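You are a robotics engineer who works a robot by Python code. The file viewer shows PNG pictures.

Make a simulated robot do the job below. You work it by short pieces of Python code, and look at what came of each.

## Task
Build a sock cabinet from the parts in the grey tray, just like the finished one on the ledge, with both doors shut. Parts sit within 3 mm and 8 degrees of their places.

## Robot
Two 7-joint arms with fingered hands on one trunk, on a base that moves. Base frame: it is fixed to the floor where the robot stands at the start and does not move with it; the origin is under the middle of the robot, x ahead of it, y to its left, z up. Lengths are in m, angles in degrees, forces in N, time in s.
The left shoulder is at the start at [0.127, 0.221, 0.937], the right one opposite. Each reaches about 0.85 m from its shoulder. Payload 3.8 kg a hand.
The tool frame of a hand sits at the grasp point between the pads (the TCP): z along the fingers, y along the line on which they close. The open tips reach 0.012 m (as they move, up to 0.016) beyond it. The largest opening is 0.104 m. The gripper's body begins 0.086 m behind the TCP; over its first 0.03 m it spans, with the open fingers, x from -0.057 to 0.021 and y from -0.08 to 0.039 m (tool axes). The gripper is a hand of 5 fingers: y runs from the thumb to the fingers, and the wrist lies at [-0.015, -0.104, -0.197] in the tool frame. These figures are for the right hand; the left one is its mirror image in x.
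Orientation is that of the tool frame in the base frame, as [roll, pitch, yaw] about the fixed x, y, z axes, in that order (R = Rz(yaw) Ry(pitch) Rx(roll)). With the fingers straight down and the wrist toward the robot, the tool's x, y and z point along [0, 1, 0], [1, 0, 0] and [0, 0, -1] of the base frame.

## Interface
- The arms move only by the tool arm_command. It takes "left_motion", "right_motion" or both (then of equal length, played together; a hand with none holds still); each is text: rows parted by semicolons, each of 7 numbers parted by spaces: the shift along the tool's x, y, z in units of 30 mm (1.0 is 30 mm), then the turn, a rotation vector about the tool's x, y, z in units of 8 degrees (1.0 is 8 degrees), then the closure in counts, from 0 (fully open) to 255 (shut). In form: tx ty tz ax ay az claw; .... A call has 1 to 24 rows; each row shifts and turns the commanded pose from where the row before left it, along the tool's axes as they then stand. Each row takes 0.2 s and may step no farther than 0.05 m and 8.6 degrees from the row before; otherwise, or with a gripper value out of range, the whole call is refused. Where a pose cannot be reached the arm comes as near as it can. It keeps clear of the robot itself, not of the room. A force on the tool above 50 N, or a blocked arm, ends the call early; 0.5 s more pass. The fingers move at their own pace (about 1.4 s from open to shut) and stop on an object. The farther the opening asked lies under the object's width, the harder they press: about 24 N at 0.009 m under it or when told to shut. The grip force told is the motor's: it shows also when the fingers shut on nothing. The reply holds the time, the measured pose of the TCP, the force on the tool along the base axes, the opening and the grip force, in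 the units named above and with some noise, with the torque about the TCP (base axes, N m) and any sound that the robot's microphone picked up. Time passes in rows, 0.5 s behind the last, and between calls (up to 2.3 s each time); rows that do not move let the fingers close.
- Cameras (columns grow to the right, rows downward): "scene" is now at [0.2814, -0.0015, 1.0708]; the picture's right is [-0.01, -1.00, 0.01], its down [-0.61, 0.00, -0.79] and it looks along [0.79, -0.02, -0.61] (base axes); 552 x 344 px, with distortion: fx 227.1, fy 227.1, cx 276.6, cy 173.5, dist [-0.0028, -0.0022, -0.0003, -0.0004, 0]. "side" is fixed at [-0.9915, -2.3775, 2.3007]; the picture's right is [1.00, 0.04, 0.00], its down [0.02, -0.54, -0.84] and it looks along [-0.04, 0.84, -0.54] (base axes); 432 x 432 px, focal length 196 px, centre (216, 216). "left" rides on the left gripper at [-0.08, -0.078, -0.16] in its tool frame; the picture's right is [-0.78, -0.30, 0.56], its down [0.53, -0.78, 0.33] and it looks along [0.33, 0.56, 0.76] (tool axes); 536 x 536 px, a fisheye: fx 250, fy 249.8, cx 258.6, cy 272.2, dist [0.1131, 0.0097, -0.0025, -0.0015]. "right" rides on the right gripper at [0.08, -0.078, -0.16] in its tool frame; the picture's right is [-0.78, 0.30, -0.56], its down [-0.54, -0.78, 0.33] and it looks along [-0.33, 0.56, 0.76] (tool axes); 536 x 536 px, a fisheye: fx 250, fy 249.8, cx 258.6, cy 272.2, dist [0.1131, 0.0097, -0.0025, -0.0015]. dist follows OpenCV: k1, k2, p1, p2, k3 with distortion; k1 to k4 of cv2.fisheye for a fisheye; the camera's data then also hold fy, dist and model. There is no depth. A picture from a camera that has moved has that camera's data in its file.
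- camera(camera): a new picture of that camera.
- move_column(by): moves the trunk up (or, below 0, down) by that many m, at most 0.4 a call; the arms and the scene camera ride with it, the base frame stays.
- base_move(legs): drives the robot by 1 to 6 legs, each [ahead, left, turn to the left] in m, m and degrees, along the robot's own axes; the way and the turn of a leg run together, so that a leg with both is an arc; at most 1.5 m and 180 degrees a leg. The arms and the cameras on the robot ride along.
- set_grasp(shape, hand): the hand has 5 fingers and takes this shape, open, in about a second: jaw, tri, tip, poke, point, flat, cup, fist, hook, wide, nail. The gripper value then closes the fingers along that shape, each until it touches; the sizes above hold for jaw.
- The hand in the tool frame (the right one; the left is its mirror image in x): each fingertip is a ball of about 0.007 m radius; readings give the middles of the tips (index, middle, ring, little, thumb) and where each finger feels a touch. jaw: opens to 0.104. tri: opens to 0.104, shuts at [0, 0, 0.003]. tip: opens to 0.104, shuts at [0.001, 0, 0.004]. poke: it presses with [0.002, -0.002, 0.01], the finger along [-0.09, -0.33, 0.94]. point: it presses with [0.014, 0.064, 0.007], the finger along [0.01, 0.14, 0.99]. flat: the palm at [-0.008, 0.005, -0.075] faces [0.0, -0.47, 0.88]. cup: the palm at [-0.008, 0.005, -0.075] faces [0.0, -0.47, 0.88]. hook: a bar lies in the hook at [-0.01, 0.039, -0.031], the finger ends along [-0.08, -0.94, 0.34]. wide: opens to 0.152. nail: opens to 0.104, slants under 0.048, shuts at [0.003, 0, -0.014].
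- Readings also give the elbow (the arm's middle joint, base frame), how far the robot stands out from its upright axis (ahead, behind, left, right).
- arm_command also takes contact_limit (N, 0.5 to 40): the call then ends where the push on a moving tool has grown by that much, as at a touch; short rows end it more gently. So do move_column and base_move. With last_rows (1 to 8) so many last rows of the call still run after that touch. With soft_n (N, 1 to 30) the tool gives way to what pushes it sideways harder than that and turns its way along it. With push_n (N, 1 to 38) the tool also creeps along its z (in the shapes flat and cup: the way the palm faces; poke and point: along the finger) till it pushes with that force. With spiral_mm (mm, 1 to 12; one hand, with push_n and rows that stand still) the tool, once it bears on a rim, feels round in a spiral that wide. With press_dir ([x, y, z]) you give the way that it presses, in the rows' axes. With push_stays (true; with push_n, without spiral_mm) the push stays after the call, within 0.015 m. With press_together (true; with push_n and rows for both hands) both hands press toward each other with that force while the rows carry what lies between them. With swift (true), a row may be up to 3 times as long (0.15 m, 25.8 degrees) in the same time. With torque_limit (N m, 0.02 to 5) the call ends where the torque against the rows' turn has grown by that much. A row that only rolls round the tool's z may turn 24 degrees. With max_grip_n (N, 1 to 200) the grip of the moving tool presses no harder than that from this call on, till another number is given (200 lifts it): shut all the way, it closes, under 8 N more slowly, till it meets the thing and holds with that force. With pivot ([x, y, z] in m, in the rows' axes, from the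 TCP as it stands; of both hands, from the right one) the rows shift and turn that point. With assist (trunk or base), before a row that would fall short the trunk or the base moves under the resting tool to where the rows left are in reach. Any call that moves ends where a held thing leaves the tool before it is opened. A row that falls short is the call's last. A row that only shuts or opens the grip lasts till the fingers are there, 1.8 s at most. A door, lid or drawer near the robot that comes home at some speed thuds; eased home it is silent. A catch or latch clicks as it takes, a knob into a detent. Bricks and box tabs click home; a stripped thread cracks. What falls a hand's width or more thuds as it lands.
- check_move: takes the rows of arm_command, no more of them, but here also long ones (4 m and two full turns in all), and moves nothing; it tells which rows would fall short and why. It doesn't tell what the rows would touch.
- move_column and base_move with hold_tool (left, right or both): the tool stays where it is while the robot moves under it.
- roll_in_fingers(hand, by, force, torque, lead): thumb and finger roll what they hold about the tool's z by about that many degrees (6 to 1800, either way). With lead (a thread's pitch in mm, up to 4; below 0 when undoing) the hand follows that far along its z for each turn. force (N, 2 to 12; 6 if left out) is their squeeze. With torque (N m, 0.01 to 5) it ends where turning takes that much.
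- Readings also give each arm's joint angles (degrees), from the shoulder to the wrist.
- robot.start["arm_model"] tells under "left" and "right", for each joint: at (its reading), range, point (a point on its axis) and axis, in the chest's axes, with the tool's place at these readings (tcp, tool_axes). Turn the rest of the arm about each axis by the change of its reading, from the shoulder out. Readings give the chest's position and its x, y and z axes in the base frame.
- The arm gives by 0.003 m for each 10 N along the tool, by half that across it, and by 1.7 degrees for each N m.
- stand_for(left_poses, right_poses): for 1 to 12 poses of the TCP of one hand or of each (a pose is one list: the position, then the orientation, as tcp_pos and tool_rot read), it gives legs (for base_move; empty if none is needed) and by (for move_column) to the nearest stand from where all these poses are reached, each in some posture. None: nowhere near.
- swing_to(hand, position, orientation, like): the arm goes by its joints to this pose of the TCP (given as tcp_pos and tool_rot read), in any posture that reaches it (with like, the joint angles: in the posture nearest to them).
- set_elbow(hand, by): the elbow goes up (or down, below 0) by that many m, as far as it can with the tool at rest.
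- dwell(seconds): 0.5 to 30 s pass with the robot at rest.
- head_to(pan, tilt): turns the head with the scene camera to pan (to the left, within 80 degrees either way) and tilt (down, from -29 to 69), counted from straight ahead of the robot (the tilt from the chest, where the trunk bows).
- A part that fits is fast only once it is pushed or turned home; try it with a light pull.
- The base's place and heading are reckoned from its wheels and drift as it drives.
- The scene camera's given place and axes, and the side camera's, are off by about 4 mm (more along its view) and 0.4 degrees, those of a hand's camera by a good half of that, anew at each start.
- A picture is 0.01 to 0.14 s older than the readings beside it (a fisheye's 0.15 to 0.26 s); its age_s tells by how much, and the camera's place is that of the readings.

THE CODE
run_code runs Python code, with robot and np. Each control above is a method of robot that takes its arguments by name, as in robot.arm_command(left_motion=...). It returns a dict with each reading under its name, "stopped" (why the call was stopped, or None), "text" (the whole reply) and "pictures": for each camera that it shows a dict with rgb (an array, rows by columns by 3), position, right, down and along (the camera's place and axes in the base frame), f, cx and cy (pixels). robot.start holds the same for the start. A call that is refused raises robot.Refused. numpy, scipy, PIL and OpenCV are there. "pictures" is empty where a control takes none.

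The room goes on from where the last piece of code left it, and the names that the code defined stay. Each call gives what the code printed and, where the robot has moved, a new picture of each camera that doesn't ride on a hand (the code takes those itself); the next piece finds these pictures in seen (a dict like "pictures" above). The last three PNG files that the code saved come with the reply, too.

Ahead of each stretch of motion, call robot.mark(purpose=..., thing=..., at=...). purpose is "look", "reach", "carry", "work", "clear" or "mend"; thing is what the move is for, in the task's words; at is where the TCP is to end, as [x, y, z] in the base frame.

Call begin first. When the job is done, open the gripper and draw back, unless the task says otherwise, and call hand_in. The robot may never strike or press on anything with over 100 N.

Request:
begin()

```text
The code runs in /workdir/runs/start0.
time_s: 0.0
left_tcp_pos: [0.4047, 0.1458, 1.1038]
left_tool_rot: [179.9, -0.1, 90.0]
left_ft_force: [0.3, -0.4, -0.1]
left_ft_torque: [-0.02, -0.03, 0.0]
left_grip_width: 0.104
left_grip_force: 0.1
left_shape: jaw
left_fingertips: [[-0.0063, 0.0583, 0.0024], [0.0109, 0.0592, 0.0039], [0.028, 0.0602, 0.0004], [0.0429, 0.0571, -0.0182], [0.0004, -0.0592, 0.002]]
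left_joint angles: [27.7, 135.8, 56.3, 109.2, 128.3, -88.1, 52.5]
left_elbow: [0.1306, 0.4067, 1.1638]
right_tcp_pos: [0.5562, -0.2439, 1.098]
right_tool_rot: [-180.0, 0.1, 90.1]
right_ft_force: [0.5, -0.5, 0.3]
right_ft_torque: [0.01, -0.02, 0.01]
right_grip_width: 0.1036
right_grip_force: 0.1
right_shape: jaw
right_fingertips: [[0.0059, 0.0583, 0.0028], [-0.011, 0.0587, 0.0037], [-0.028, 0.0584, 0.0], [-0.0434, 0.0566, -0.019], [-0.0006, -0.0592, 0.0021]]
right_joint angles: [135.8, 45.6, -52.8, 88.6, -102.7, 115.1, -143.4]
right_elbow: [0.3237, -0.4146, 1.0338]
trunk travel left (down, up): [-0.05, 0.406]
robot x, y, heading: [-0.0018, -0.003, 0.2]
stands out: [0.633, 0.316, 0.484, 0.492]
chest position: [0.0901, 0.0007, 0.9525]
chest axes: [[0.9097, 0.0, -0.4153], [0.0, 1.0, 0.0], [0.4153, 0.0, 0.9097]]
head pan, tilt: [-0.9, 13.2]
at 0 s; pictures: scene, side
```

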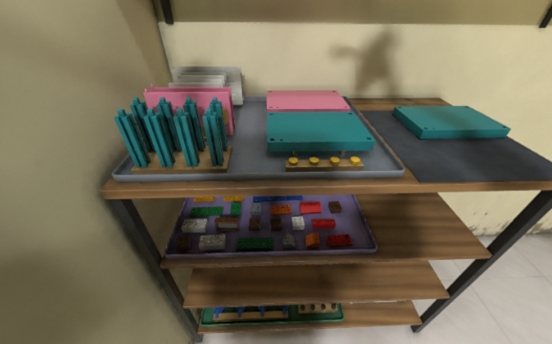

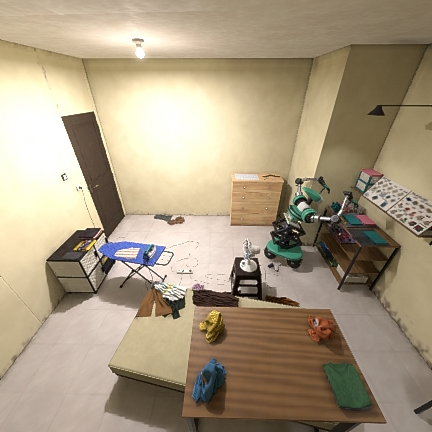

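```python
import numpy as np, cv2, os
from PIL import Image
print(os.getcwd())
print(robot.start.keys())
def save(p,name,scale=1,crop=None):
    a=p['rgb'] if isinstance(p,dict) else p
    im=Image.fromarray(np.asarray(a).astype(np.uint8))
    if crop: im=im.crop(crop)
    if scale!=1: im=im.resize((int(im.width*scale),int(im.height*scale)),Image.LANCZOS)
    im.save(name)
r=robot.camera(camera='scene'); print(r.keys()); print({k:v for k,v in r['pictures']['scene'].items() if k!='rgb'})
sc0=r['pictures']['scene']
save(sc0,'scene0.png',3)
l0=robot.camera(camera='left')['pictures']['left']
r0=robot.camera(camera='right')['pictures']['right']
print({k:v for k,v in l0.items() if k!='rgb'})
print({k:v for k,v in r0.items() if k!='rgb'})
save(l0,'l0.png',2); save(r0,'r0.png',2)
print(robot.start['arm_model'])
```

```text
/workdir/runs/start0
dict_keys(['stopped', 'text', 'time_s', 'left_tcp_pos', 'left_tool_rot', 'left_ft_force', 'left_ft_torque', 'left_grip_width', 'left_grip_force', 'left_shape', 'left_fingertips', 'left_joint angles', 'left_elbow', 'right_tcp_pos', 'right_tool_rot', 'right_ft_force', 'right_ft_torque', 'right_grip_width', 'right_grip_force', 'right_shape', 'right_fingertips', 'right_joint angles', 'right_elbow', 'trunk travel left (down, up)', 'robot x, y, heading', 'stands out', 'chest position', 'chest axes', 'head pan, tilt', 'pictures', 'arm_model'])
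dict_keys(['stopped', 'text', 'taken', 'pictures'])
{'position': array([ 0.2814, -0.0015,  1.0708]), 'right': array([-0.0149, -0.9999,  0.0068]), 'down': array([-0.6121,  0.0038, -0.7908]), 'along': array([ 0.7906, -0.0159, -0.6121]), 'f': 227.1, 'cx': 276.6, 'cy': 173.5, 'fy': 227.1, 'dist': array([-0.0028, -0.0022, -0.0003, -0.0004,  0.    ]), 'model': 'radial', 'age_s': 0.034}
{'position': array([0.3286, 0.065 , 1.2643]), 'right': array([-0.2966, -0.7758, -0.5569]), 'down': array([-0.7771,  0.535 , -0.3315]), 'along': array([ 0.5551,  0.3344, -0.7616]), 'f': 250.0, 'cx': 258.6, 'cy': 272.2, 'fy': 249.8, 'dist': array([ 0.1131,  0.0097, -0.0025, -0.0015]), 'model': 'fisheye', 'age_s': 0.244}
{'position': array([ 0.4779, -0.1618,  1.2576]), 'right': array([ 0.2957, -0.7765,  0.5563]), 'down': array([-0.7766, -0.5345, -0.3335]), 'along': array([ 0.5564, -0.3335, -0.7611]), 'f': 250.0, 'cx': 258.6, 'cy': 272.2, 'fy': 249.8, 'dist': array([ 0.1131,  0.0097, -0.0025, -0.0015]), 'model': 'fisheye', 'age_s': 0.175}
{'left': {'at': [27.7, 135.8, 56.26, 109.21, 128.28, -88.1, 52.45], 'range': [[-66.0, 170.0], [-23.0, 147.0], [-147.0, 147.0], [2.0, 144.0], [-164.0, 164.0], [-115.0, 115.0], [-172.0, 172.0]], 'point': [[0.0396, 0.1521, 0.0001], [0.0396, 0.2211, 0.0001], [0.0104, 0.2822, 0.0557], [-0.0512, 0.4071, 0.2083], [-0.0248, 0.3376, 0.2881], [0.0464, 0.1608, 0.404], [0.0948, 0.1608, 0.3778]], 'axis': [[0.0, -1.0, 0.0], [0.8852, 0.0, 0.4651], [0.3335, -0.6971, -0.6347], [0.9162, 0.3982, 0.044], [-0.3195, 0.7924, -0.5197], [-0.3777, -0.6095, -0.697], [-0.8792, -0.0001, 0.4765]], 'slides': [False, False, False, False, False, False, False], 'tcp': [0.2233, 0.1459, 0.2679], 'tool_axes': [[-0.0001, 1.0, 0.0], [0.9097, 0.0001, 0.4154], [0.4154, 0.0, -0.9097]]}, 'right': {'at': [135.85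, 45.63, -52.78, 88.63, -102.68, 115.11, -143.43], 'range': [[-66.0, 170.0], [-23.0, 147.0], [-147.0, 147.0], [2.0, 144.0], [-164.0, 164.0], [-115.0, 115.0], [-172.0, 172.0]], 'point': [[0.0396, -0.1521, 0.0001], [0.0396, -0.2211, 0.0001], [0.0822, -0.2837, 0.0441], [0.1807, -0.4134, 0.1713], [0.1923, -0.3783, 0.2738], [0.1865, -0.2579, 0.4615], [0.2348, -0.2579, 0.4353]], 'axis': [[0.0, -1.0, 0.0], [0.7178, 0.0, -0.6963], [0.4869, -0.7148, 0.502], [-0.8726, -0.423, 0.2441], [-0.0262, 0.5396, 0.8415], [-0.2843, 0.803, -0.5238], [0.8789, 0.0001, -0.4769]], 'slides': [False, False, False, False, False, False, False], 'tcp': [0.3634, -0.2429, 0.3254], 'tool_axes': [[-0.0002, 1.0, -0.0001], [0.9099, 0.0002, 0.4149], [0.4149, 0.0, -0.9099]]}}
at 0 s; pictures: scene0.png, l0.png, r0.png
```

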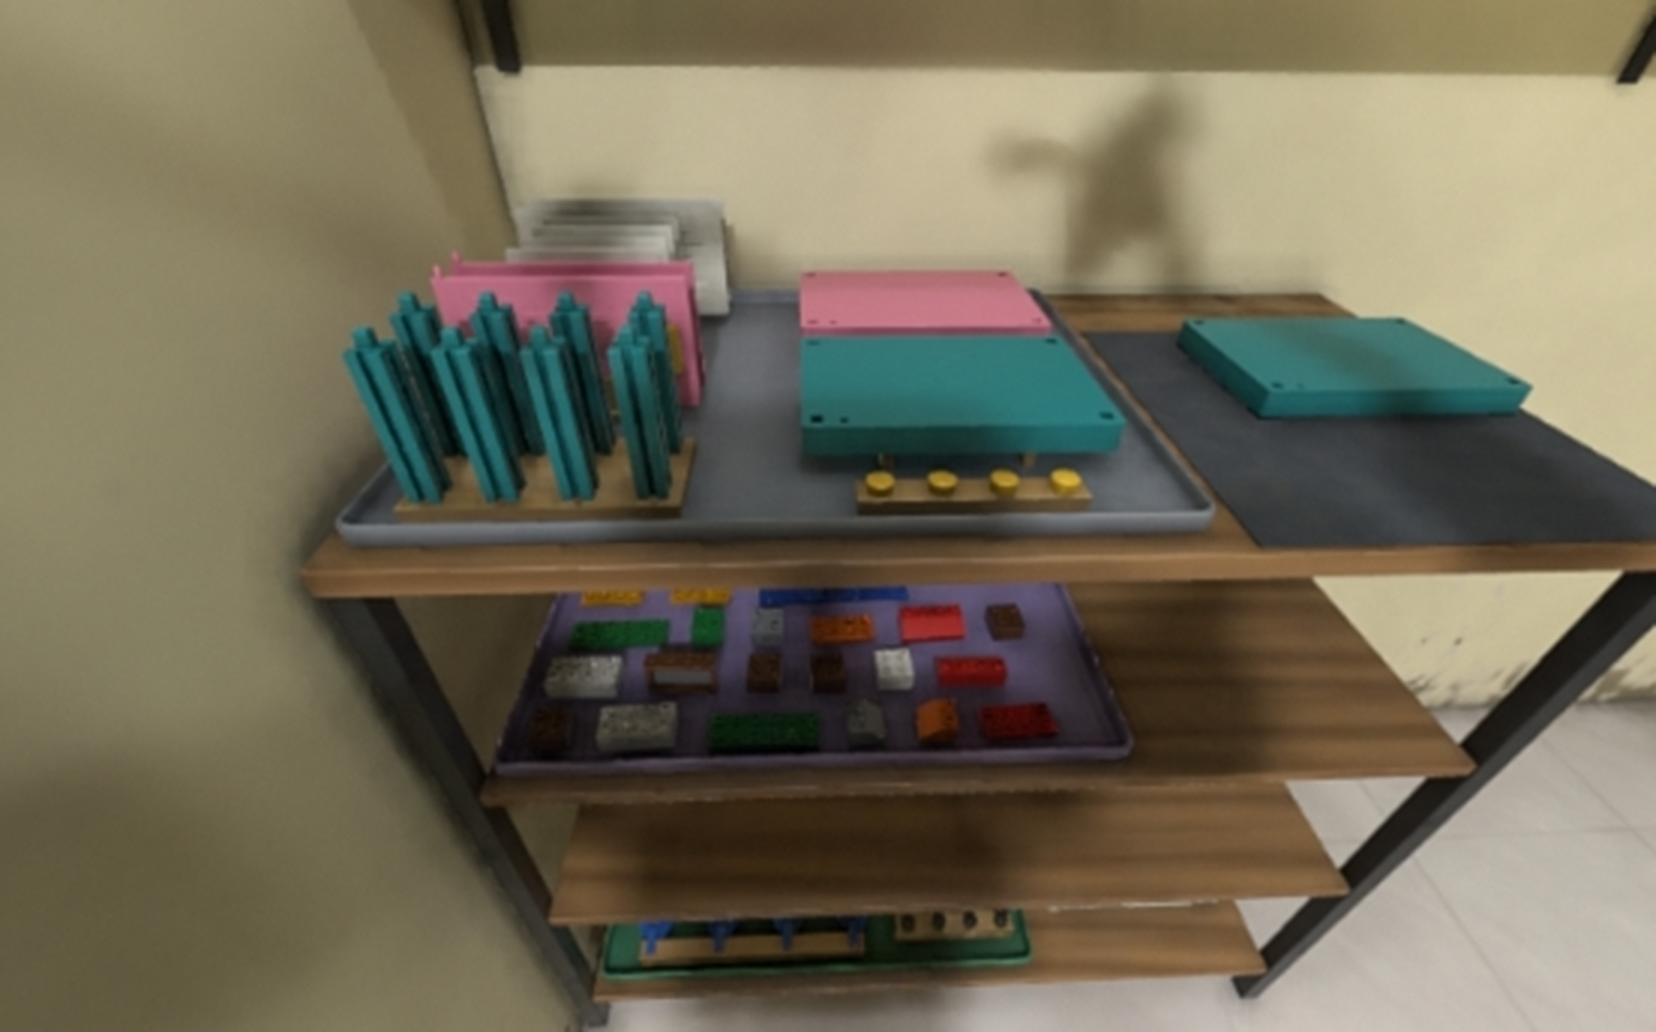

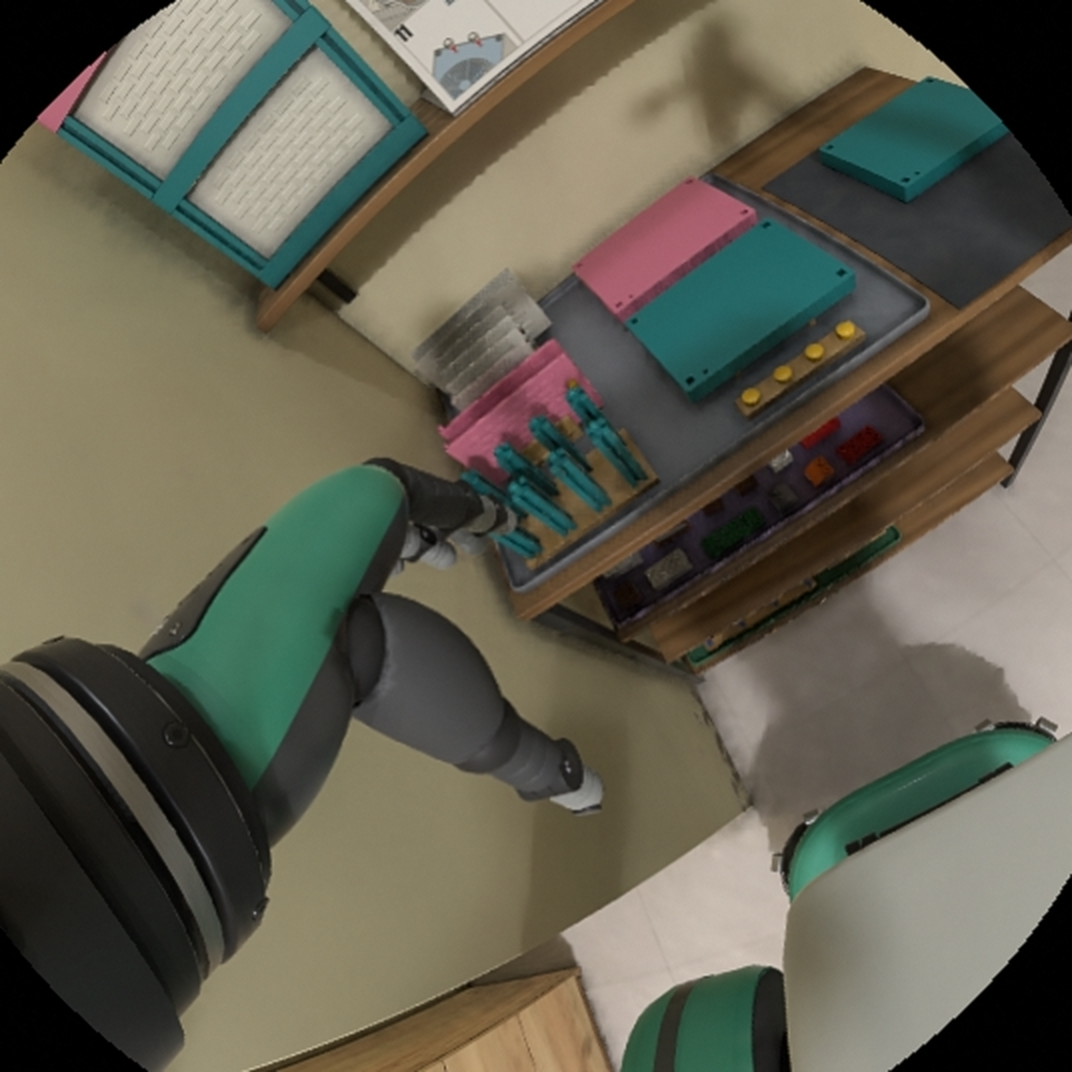

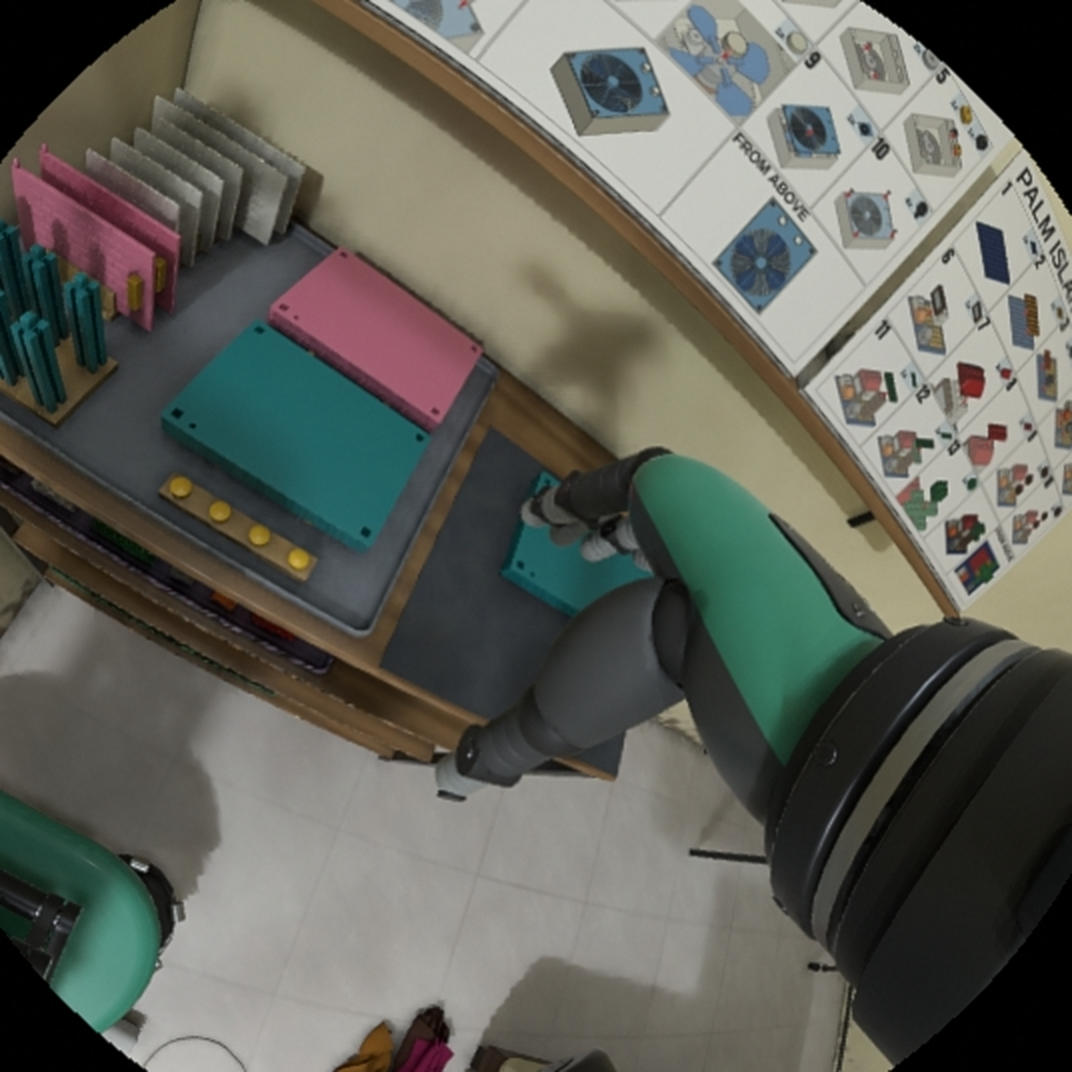

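```python
from scipy.spatial.transform import Rotation as Rot
def proj(p,X):
    X=np.atleast_2d(np.asarray(X,float))
    d=X-p['position']
    c=np.stack([d@p['right'],d@p['down'],d@p['along']],1)
    f=p['f']; fy=p.get('fy',f); m=p.get('model')
    if m=='fisheye':
        r=np.hypot(c[:,0],c[:,1]); th=np.arctan2(r,c[:,2]); k=p['dist']
        td=th*(1+k[0]*th**2+k[1]*th**4+k[2]*th**6+k[3]*th**8)
        s=td/np.maximum(r,1e-12)
        return np.stack([f*c[:,0]*s+p['cx'],fy*c[:,1]*s+p['cy']],1)
    x=c[:,0]/c[:,2]; y=c[:,1]/c[:,2]
    if m is not None and 'dist' in p:
        k1,k2,p1,p2,k3=p['dist']; r2=x*x+y*y; g=1+k1*r2+k2*r2**2+k3*r2**3
        x,y=x*g+2*p1*x*y+p2*(r2+2*x*x), y*g+p1*(r2+2*y*y)+2*p2*x*y
    return np.stack([f*x+p['cx'],fy*y+p['cy']],1)
def ray(p,uv):
    uv=np.atleast_2d(np.asarray(uv,float)); f=p['f']; fy=p.get('fy',f)
    x=(uv[:,0]-p['cx'])/f; y=(uv[:,1]-p['cy'])/fy; m=p.get('model')
    if m=='fisheye':
        td=np.hypot(x,y); th=td.copy(); k=p['dist']
        for _ in range(30):
            g=th*(1+k[0]*th**2+k[1]*th**4+k[2]*th**6+k[3]*th**8)-td
            dg=1+3*k[0]*th**2+5*k[1]*th**4+7*k[2]*th**6+9*k[3]*th**8
            th=th-g/dg
        s=np.sin(th)/np.maximum(td,1e-12); c=np.stack([x*s,y*s,np.cos(th)],1)
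    else:
        x0,y0=x.copy(),y.copy()
        if m is not None and 'dist' in p:
            k1,k2,p1,p2,k3=p['dist']
            for _ in range(20):
                r2=x*x+y*y; g=1+k1*r2+k2*r2**2+k3*r2**3
                x,y=(x0-(2*p1*x*y+p2*(r2+2*x*x)))/g,(y0-(p1*(r2+2*y*y)+2*p2*x*y))/g
        c=np.stack([x,y,np.ones_like(x)],1); c/=np.linalg.norm(c,axis=1,keepdims=True)
    return c@np.stack([p['right'],p['down'],p['along']])
def onz(p,uv,z):
    d=ray(p,uv); t=(z-p['position'][2])/d[:,2]; return p['position']+d*t[:,None]
def onplane(p,uv,n,c):
    n=np.asarray(n,float); d=ray(p,uv); t=(c-p['position']@n)/(d@n); return p['position']+d*t[:,None]
def tri(obs):
    A=np.zeros((3,3)); b=np.zeros(3)
    for p,uv in obs:
        d=ray(p,uv)[0]; M=np.eye(3)-np.outer(d,d); A+=M; b+=M@p['position']
    X=np.linalg.solve(A,b)
    return X,[np.round(proj(p,X)[0]-np.asarray(uv),1).tolist() for p,uv in obs]
def avg(cam,n=8):
    ps=[robot.camera(camera=cam)['pictures'][cam] for _ in range(n)]
    p=dict(ps[-1]); p['rgb']=np.mean([q['rgb'].astype(np.float32) for q in ps],0)
    for k in ('position','right','down','along'): p[k]=np.mean([q[k] for q in ps],0)
    p['sd']=float(np.std([q['rgb'].astype(np.float32) for q in ps],0).mean())
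    return p
def look(p,target,fov=40,size=900,up=(0,0,1),gain=1.0,gamma=1.0):
    # virtual pinhole view from the same place
    a=np.asarray(target,float)-p['position']; a/=np.linalg.norm(a)
    r=np.cross(a,np.asarray(up,float)); r/=np.linalg.norm(r); d=np.cross(a,r)
    W,H=(size,size) if np.isscalar(size) else size
    f=W/2/np.tan(np.radians(fov/2))
    u,v=np.meshgrid(np.arange(W),np.arange(H))
    D=a+((u-W/2)/f)[...,None]*r+((v-H/2)/f)[...,None]*d
    uv=proj(p,p['position']+D.reshape(-1,3)).reshape(H,W,2).astype(np.float32)
    im=cv2.remap(np.asarray(p['rgb'],np.float32),uv[...,0],uv[...,1],cv2.INTER_CUBIC)
    im=255*np.clip(im*gain/255,0,1)**gamma
    return dict(rgb=im.astype(np.uint8),position=p['position'],right=r,down=d,along=a,f=f,cx=W/2,cy=H/2)
sd=avg('side',4); print(sd['sd'])
save(sd,'side.png',7,crop=(260,130,432,310))
L0=avg('left',8); R0=avg('right',8); S0=avg('scene',8); print(L0['sd'],R0['sd'],S0['sd'])
save(look(L0,L0['position']+ray(L0,(120,60))[0],70,1000),'a.png')
save(look(R0,R0['position']+ray(R0,(70,140))[0],60,1100),'b.png')
```

```text
0.5966914296150208
2.8758156299591064 4.899272441864014 0.6907787322998047
at 0 s; pictures: side.png, a.png, b.png
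```

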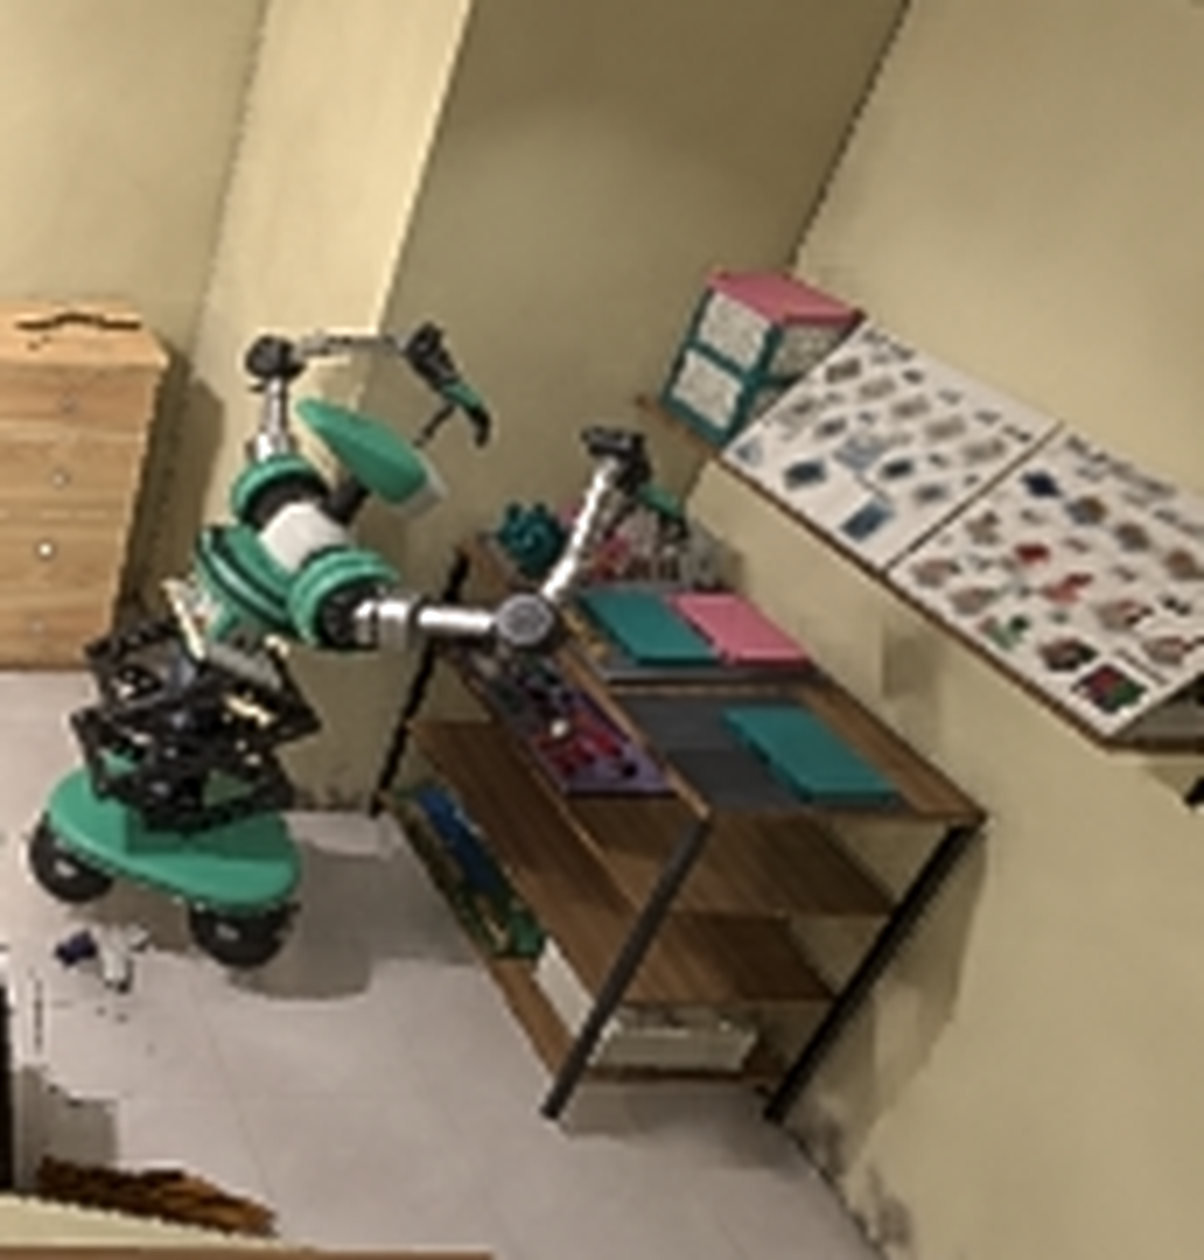

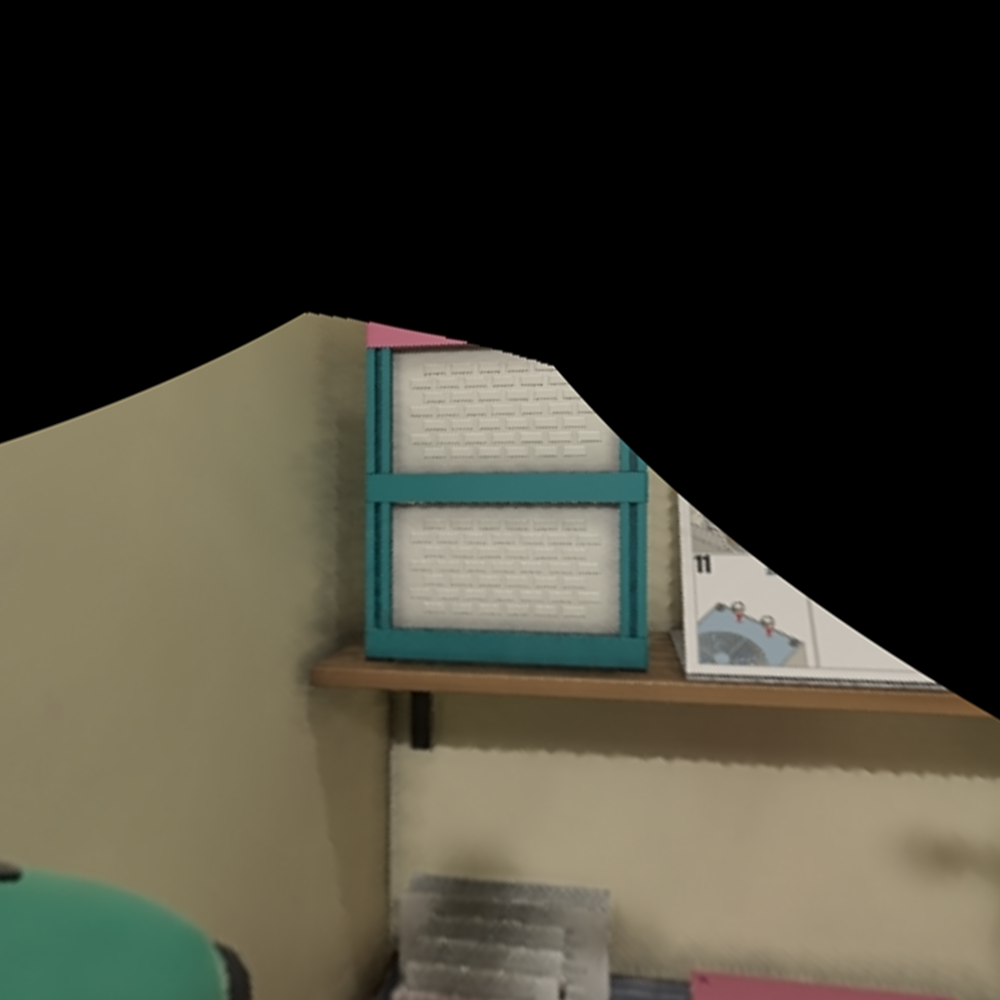

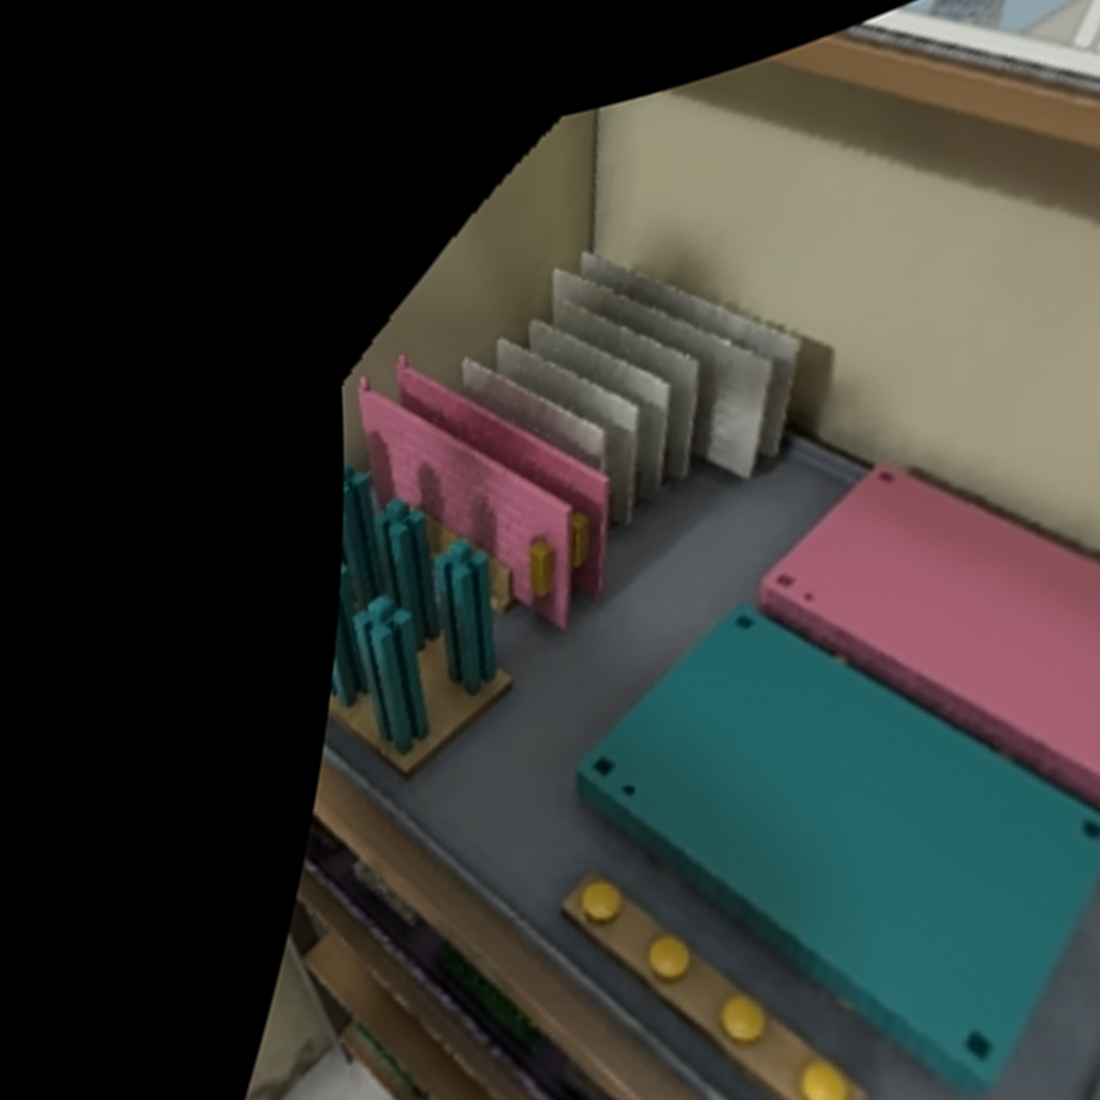

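```python
def T(s=None,l=None,r=None):
    obs=[]
    if s: obs.append((S0,((s[0]-1)/3,(s[1]-1)/3)))
    if l: obs.append((L0,((l[0]-.5)/2,(l[1]-.5)/2)))
    if r: obs.append((R0,((r[0]-.5)/2,(r[1]-.5)/2)))
    X,e=tri(obs); return np.round(X,4),e
print('mid FL hole',T((816,418),(689,381),(177,413)))
print('mid FR hole',T((1106,416),(841,272),(365,532)))
print('mid BL hole',T((813,343),(633,322),(260,330)))
print('mid BR hole',T((1051,341),(767,225),(420,438)))
print('top FL',T((812,322),(619,306),(285,308)))
print('top FR',T((1037,321),(748,210),(435,413)))
print('top BL',T((810,274),(580,268),(343,255)))
print('top BR',T((1003,274),(692,182),(476,350)))
print('base FL',T((1277,385),(905,181),(517,564)))
print('cap1',T((880,482),(751,397),(180,487)))
print('cap4',T((1066,481),(845,329),(299,559)))
print('mat FL',T((1262,547),(958,308),(383,665)))
print('mat BL',T((1085,333),(763,189),(491,428)))
print('table FL',T((303,575),(513,598)))
print('post rack FR',T((682,508),(660,480),(58,422)))
print('door1 TL pin',T((436,267),(443,428),(16,158)))
print('door1 TR',T((692,276),(563,356),(155,254)))
print('back panel TR',T((724,201),(508,269),(305,167)))
print('bracket L',T((508,70),(352,298)))
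print('bracket R',T((1628,80),None,(852,522)))
```

```text
mid FL hole (array([6.889e-01, 4.000e-04, 8.426e-01]), [[0.3, 0.6], [-0.9, -1.1], [-0.7, 0.9]])
mid FR hole (array([ 0.6914, -0.1976,  0.8437]), [[-0.0, 0.1], [-1.4, -0.7], [-0.2, 1.7]])
mid BL hole (array([0.8181, 0.0034, 0.8413]), [[0.1, 0.4], [-0.8, -0.9], [-0.6, 0.9]])
mid BR hole (array([ 0.8184, -0.1952,  0.8438]), [[0.3, 0.1], [-1.7, -0.8], [-0.5, 1.8]])
top FL (array([0.8602, 0.0034, 0.8422]), [[0.5, 0.6], [-1.3, -1.2], [-1.0, 1.1]])
top FR (array([ 0.8567, -0.1944,  0.8472]), [[1.0, -0.3], [-2.2, -0.0], [-0.4, 1.9]])
top BL (array([0.9817, 0.0067, 0.8449]), [[0.3, 0.4], [-1.4, -1.4], [-1.0, 1.5]])
top BR (array([ 0.9876, -0.193 ,  0.8445]), [[0.8, 0.1], [-2.0, -0.9], [-0.9, 1.7]])
base FL (array([ 0.7617, -0.3576,  0.8322]), [[-0.7, 0.0], [-1.6, -0.9], [0.0, 2.4]])
cap1 (array([ 0.6409, -0.0402,  0.8233]), [[0.1, 0.5], [-1.2, -1.1], [-0.5, 1.5]])
cap4 (array([ 0.6443, -0.1609,  0.8221]), [[-0.1, 0.1], [-1.3, -0.7], [-0.1, 1.7]])
mat FL (array([ 0.6048, -0.2782,  0.7974]), [[-0.6, 0.6], [-1.2, -1.4], [-0.3, 1.7]])
mat BL (array([ 0.9339, -0.2678,  0.8032]), [[-0.2, 0.2], [-1.3, -1.2], [-0.5, 1.7]])
table FL (array([0.6067, 0.3118, 0.7861]), [[5.7, -3.4], [-0.8, 4.3]])
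post rack FR (array([0.63  , 0.0858, 0.8107]), [[0.2, 0.7], [-1.9, -1.7], [-0.9, 2.4]])
door1 TL pin (array([0.7568, 0.2509, 0.9284]), [[2.8, -2.9], [0.0, 4.5], [1.2, -0.5]])
door1 TR (array([0.7615, 0.0896, 0.9136]), [[-1.3, 0.9], [-0.2, -2.3], [-0.7, 1.3]])
back panel TR (array([0.9831, 0.0881, 0.9145]), [[0.2, -0.1], [-1.4, -0.9], [-0.7, 2.0]])
bracket L (array([1.024 , 0.2776, 1.0159]), [[0.7, -0.3], [-0.2, 0.7]])
bracket R (array([ 1.082 , -0.8193,  1.0122]), [[-1.1, 0.2], [0.4, 0.6]])
at 0 s; pictures: none, as the robot has not moved
```

```python
robot.mark(purpose='look',thing='finished cabinet on the ledge',at=[0.4047,0.1458,1.1038])
r=robot.head_to(pan=12,tilt=-24)
print(r['text'])
S1=avg('scene',8)
print({k:v for k,v in S1.items() if k!='rgb'})
save(S1,'s1.png',3)
```

```text
time_s: 1.4
left_tcp_pos: [0.4047, 0.1458, 1.1038]
left_tool_rot: [179.9, -0.1, 90.0]
left_ft_force: [0.2, -0.2, -0.1]
left_ft_torque: [-0.03, -0.02, 0.03]
left_grip_width: 0.104
left_grip_force: 0.1
left_shape: jaw
left_fingertips: [[-0.0063, 0.0583, 0.0024], [0.0109, 0.0592, 0.0039], [0.028, 0.0602, 0.0004], [0.0429, 0.0571, -0.0182], [0.0004, -0.0592, 0.002]]
left_joint angles: [27.7, 135.8, 56.3, 109.2, 128.3, -88.1, 52.5]
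left_elbow: [0.1306, 0.4067, 1.1638]
right_tcp_pos: [0.5562, -0.2439, 1.098]
right_tool_rot: [-180.0, 0.1, 90.1]
right_ft_force: [-0.2, -0.4, 0.1]
right_ft_torque: [0.0, -0.02, 0.01]
right_grip_width: 0.1036
right_grip_force: 0.0
right_shape: jaw
right_fingertips: [[0.0059, 0.0583, 0.0028], [-0.011, 0.0587, 0.0037], [-0.028, 0.0584, 0.0], [-0.0434, 0.0566, -0.019], [-0.0006, -0.0592, 0.0021]]
right_joint angles: [135.9, 45.6, -52.8, 88.6, -102.7, 115.1, -143.4]
right_elbow: [0.3237, -0.4146, 1.0338]
trunk travel left (down, up): [-0.05, 0.406]
robot x, y, heading: [-0.0018, -0.003, 0.2]
stands out: [0.633, 0.316, 0.484, 0.492]
chest position: [0.0901, 0.0007, 0.9525]
chest axes: [[0.9097, 0.0, -0.4153], [0.0, 1.0, 0.0], [0.4153, 0.0, 0.9097]]
head pan, tilt: [11.9, -23.9]
{'position': array([0.284 , 0.0152, 1.1315]), 'right': array([ 0.188 , -0.9784, -0.0859]), 'down': array([-0.0185,  0.0839, -0.9963]), 'along': array([ 0.982 ,  0.1889, -0.0023]), 'f': 227.1, 'cx': 276.6, 'cy': 173.5, 'fy': 227.1, 'dist': array([-0.0028, -0.0022, -0.0003, -0.0004,  0.    ]), 'model': 'radial', 'age_s': 0.03, 'sd': 0.6909825801849365}
at 1 s; pictures: scene, side, s1.png
```

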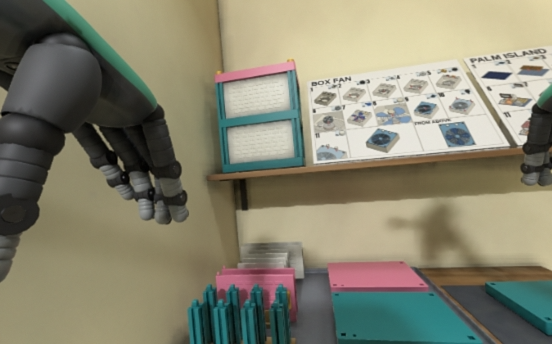

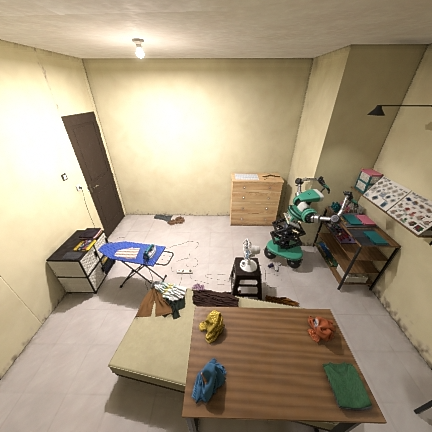

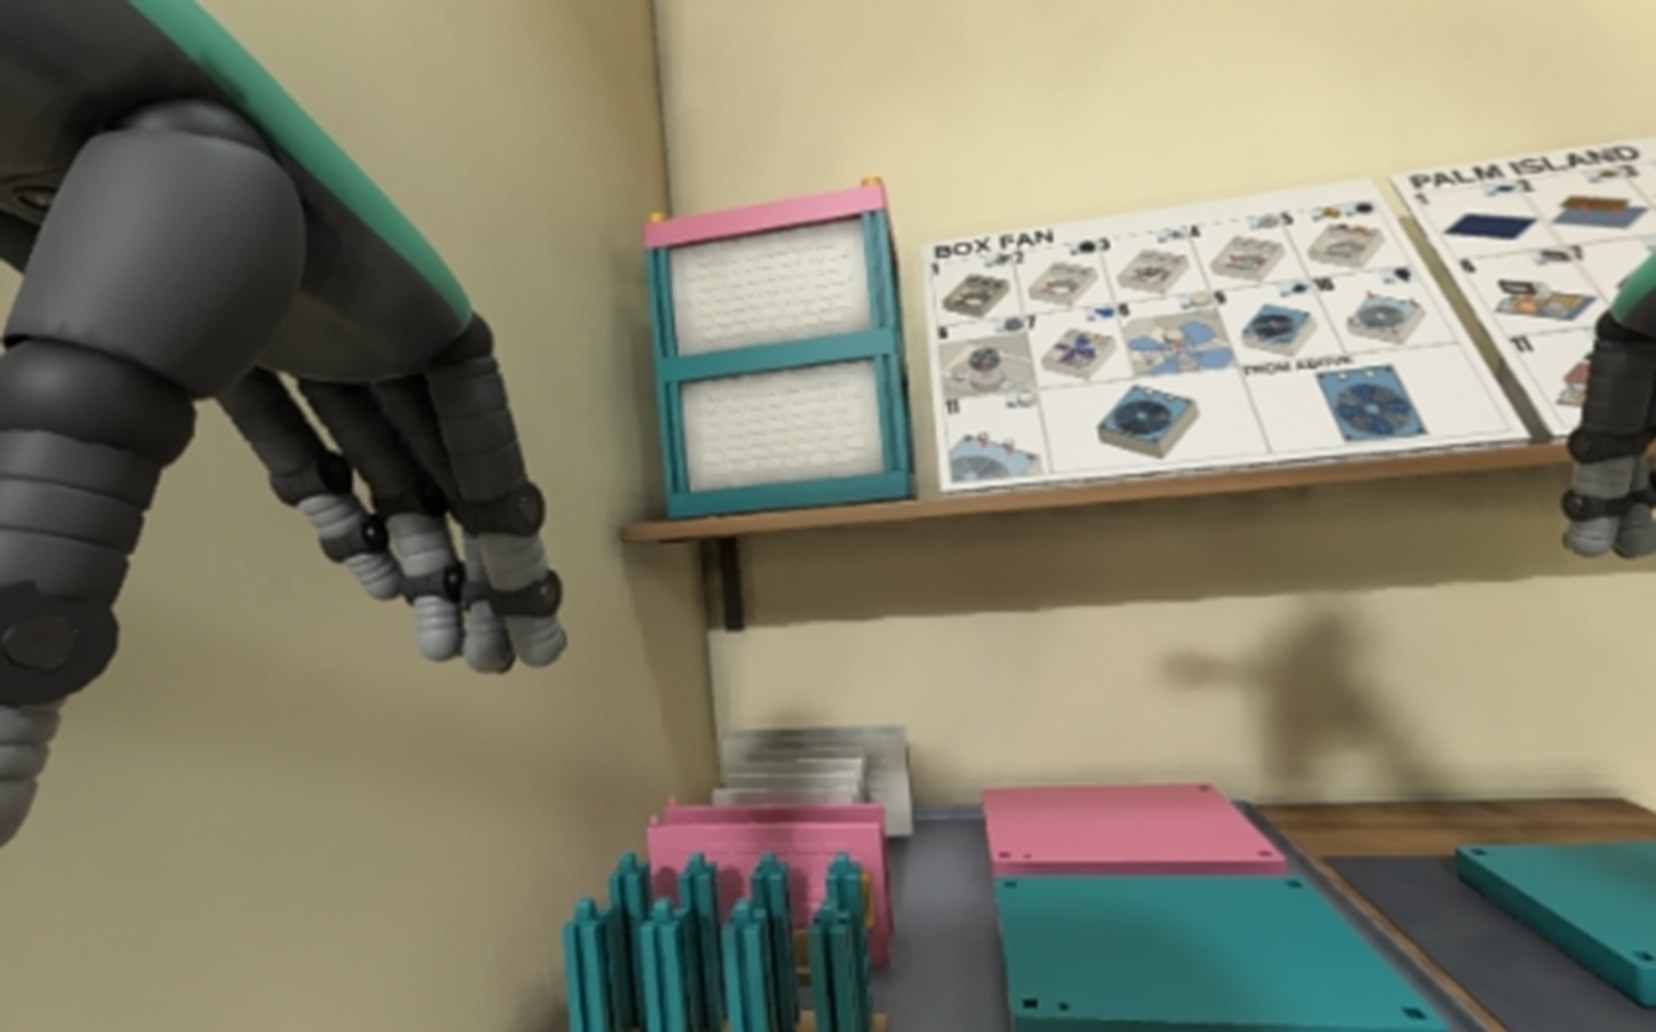

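```python
VA=look(S1,S1['position']+ray(S1,(260,120))[0],34,1000); save(VA,'a.png')
VL=look(L0,L0['position']+ray(L0,(120,60))[0],70,1000)
def s1(u,v): return (S1,((u-1)/3,(v-1)/3))
print('BL',tri([s1(668,517),(VL,(366,658))]))
print('BR',tri([s1(911,496),(VL,(646,669))]))
print('mid top L',tri([s1(659,359),(VL,(367,475))]))
print('mid top R',tri([s1(895,327),(VL,(644,473))]))
print('pink bot L',tri([s1(646,248),(VL,(367,348))]))
print('ledge L',tri([s1(622,530),(VL,(311,672))]))
save(look(S1,[0.75,0.17,0.88],45,1100),'b.png')
save(sd,'side.png',20,crop=(350,162,390,200))
```

```text
BL (array([0.84011193, 0.26435731, 1.14642812]), [[0.5, -0.1], [-1.6, 0.4]])
BR (array([0.84978067, 0.05541848, 1.14531272]), [[-0.2, 0.1], [0.7, -0.3]])
mid top L (array([0.84630872, 0.26440807, 1.28525094]), [[-0.1, 0.1], [0.4, -0.2]])
mid top R (array([0.84966922, 0.05666668, 1.2854776 ]), [[-0.2, 0.1], [0.8, -0.4]])
pink bot L (array([0.83898225, 0.26295226, 1.38047505]), [[0.3, -0.1], [-1.2, 0.1]])
ledge L (array([0.82347711, 0.30033392, 1.13834091]), [[0.3, -0.1], [-1.0, 0.2]])
at 1 s; pictures: a.png, b.png, side.png
```

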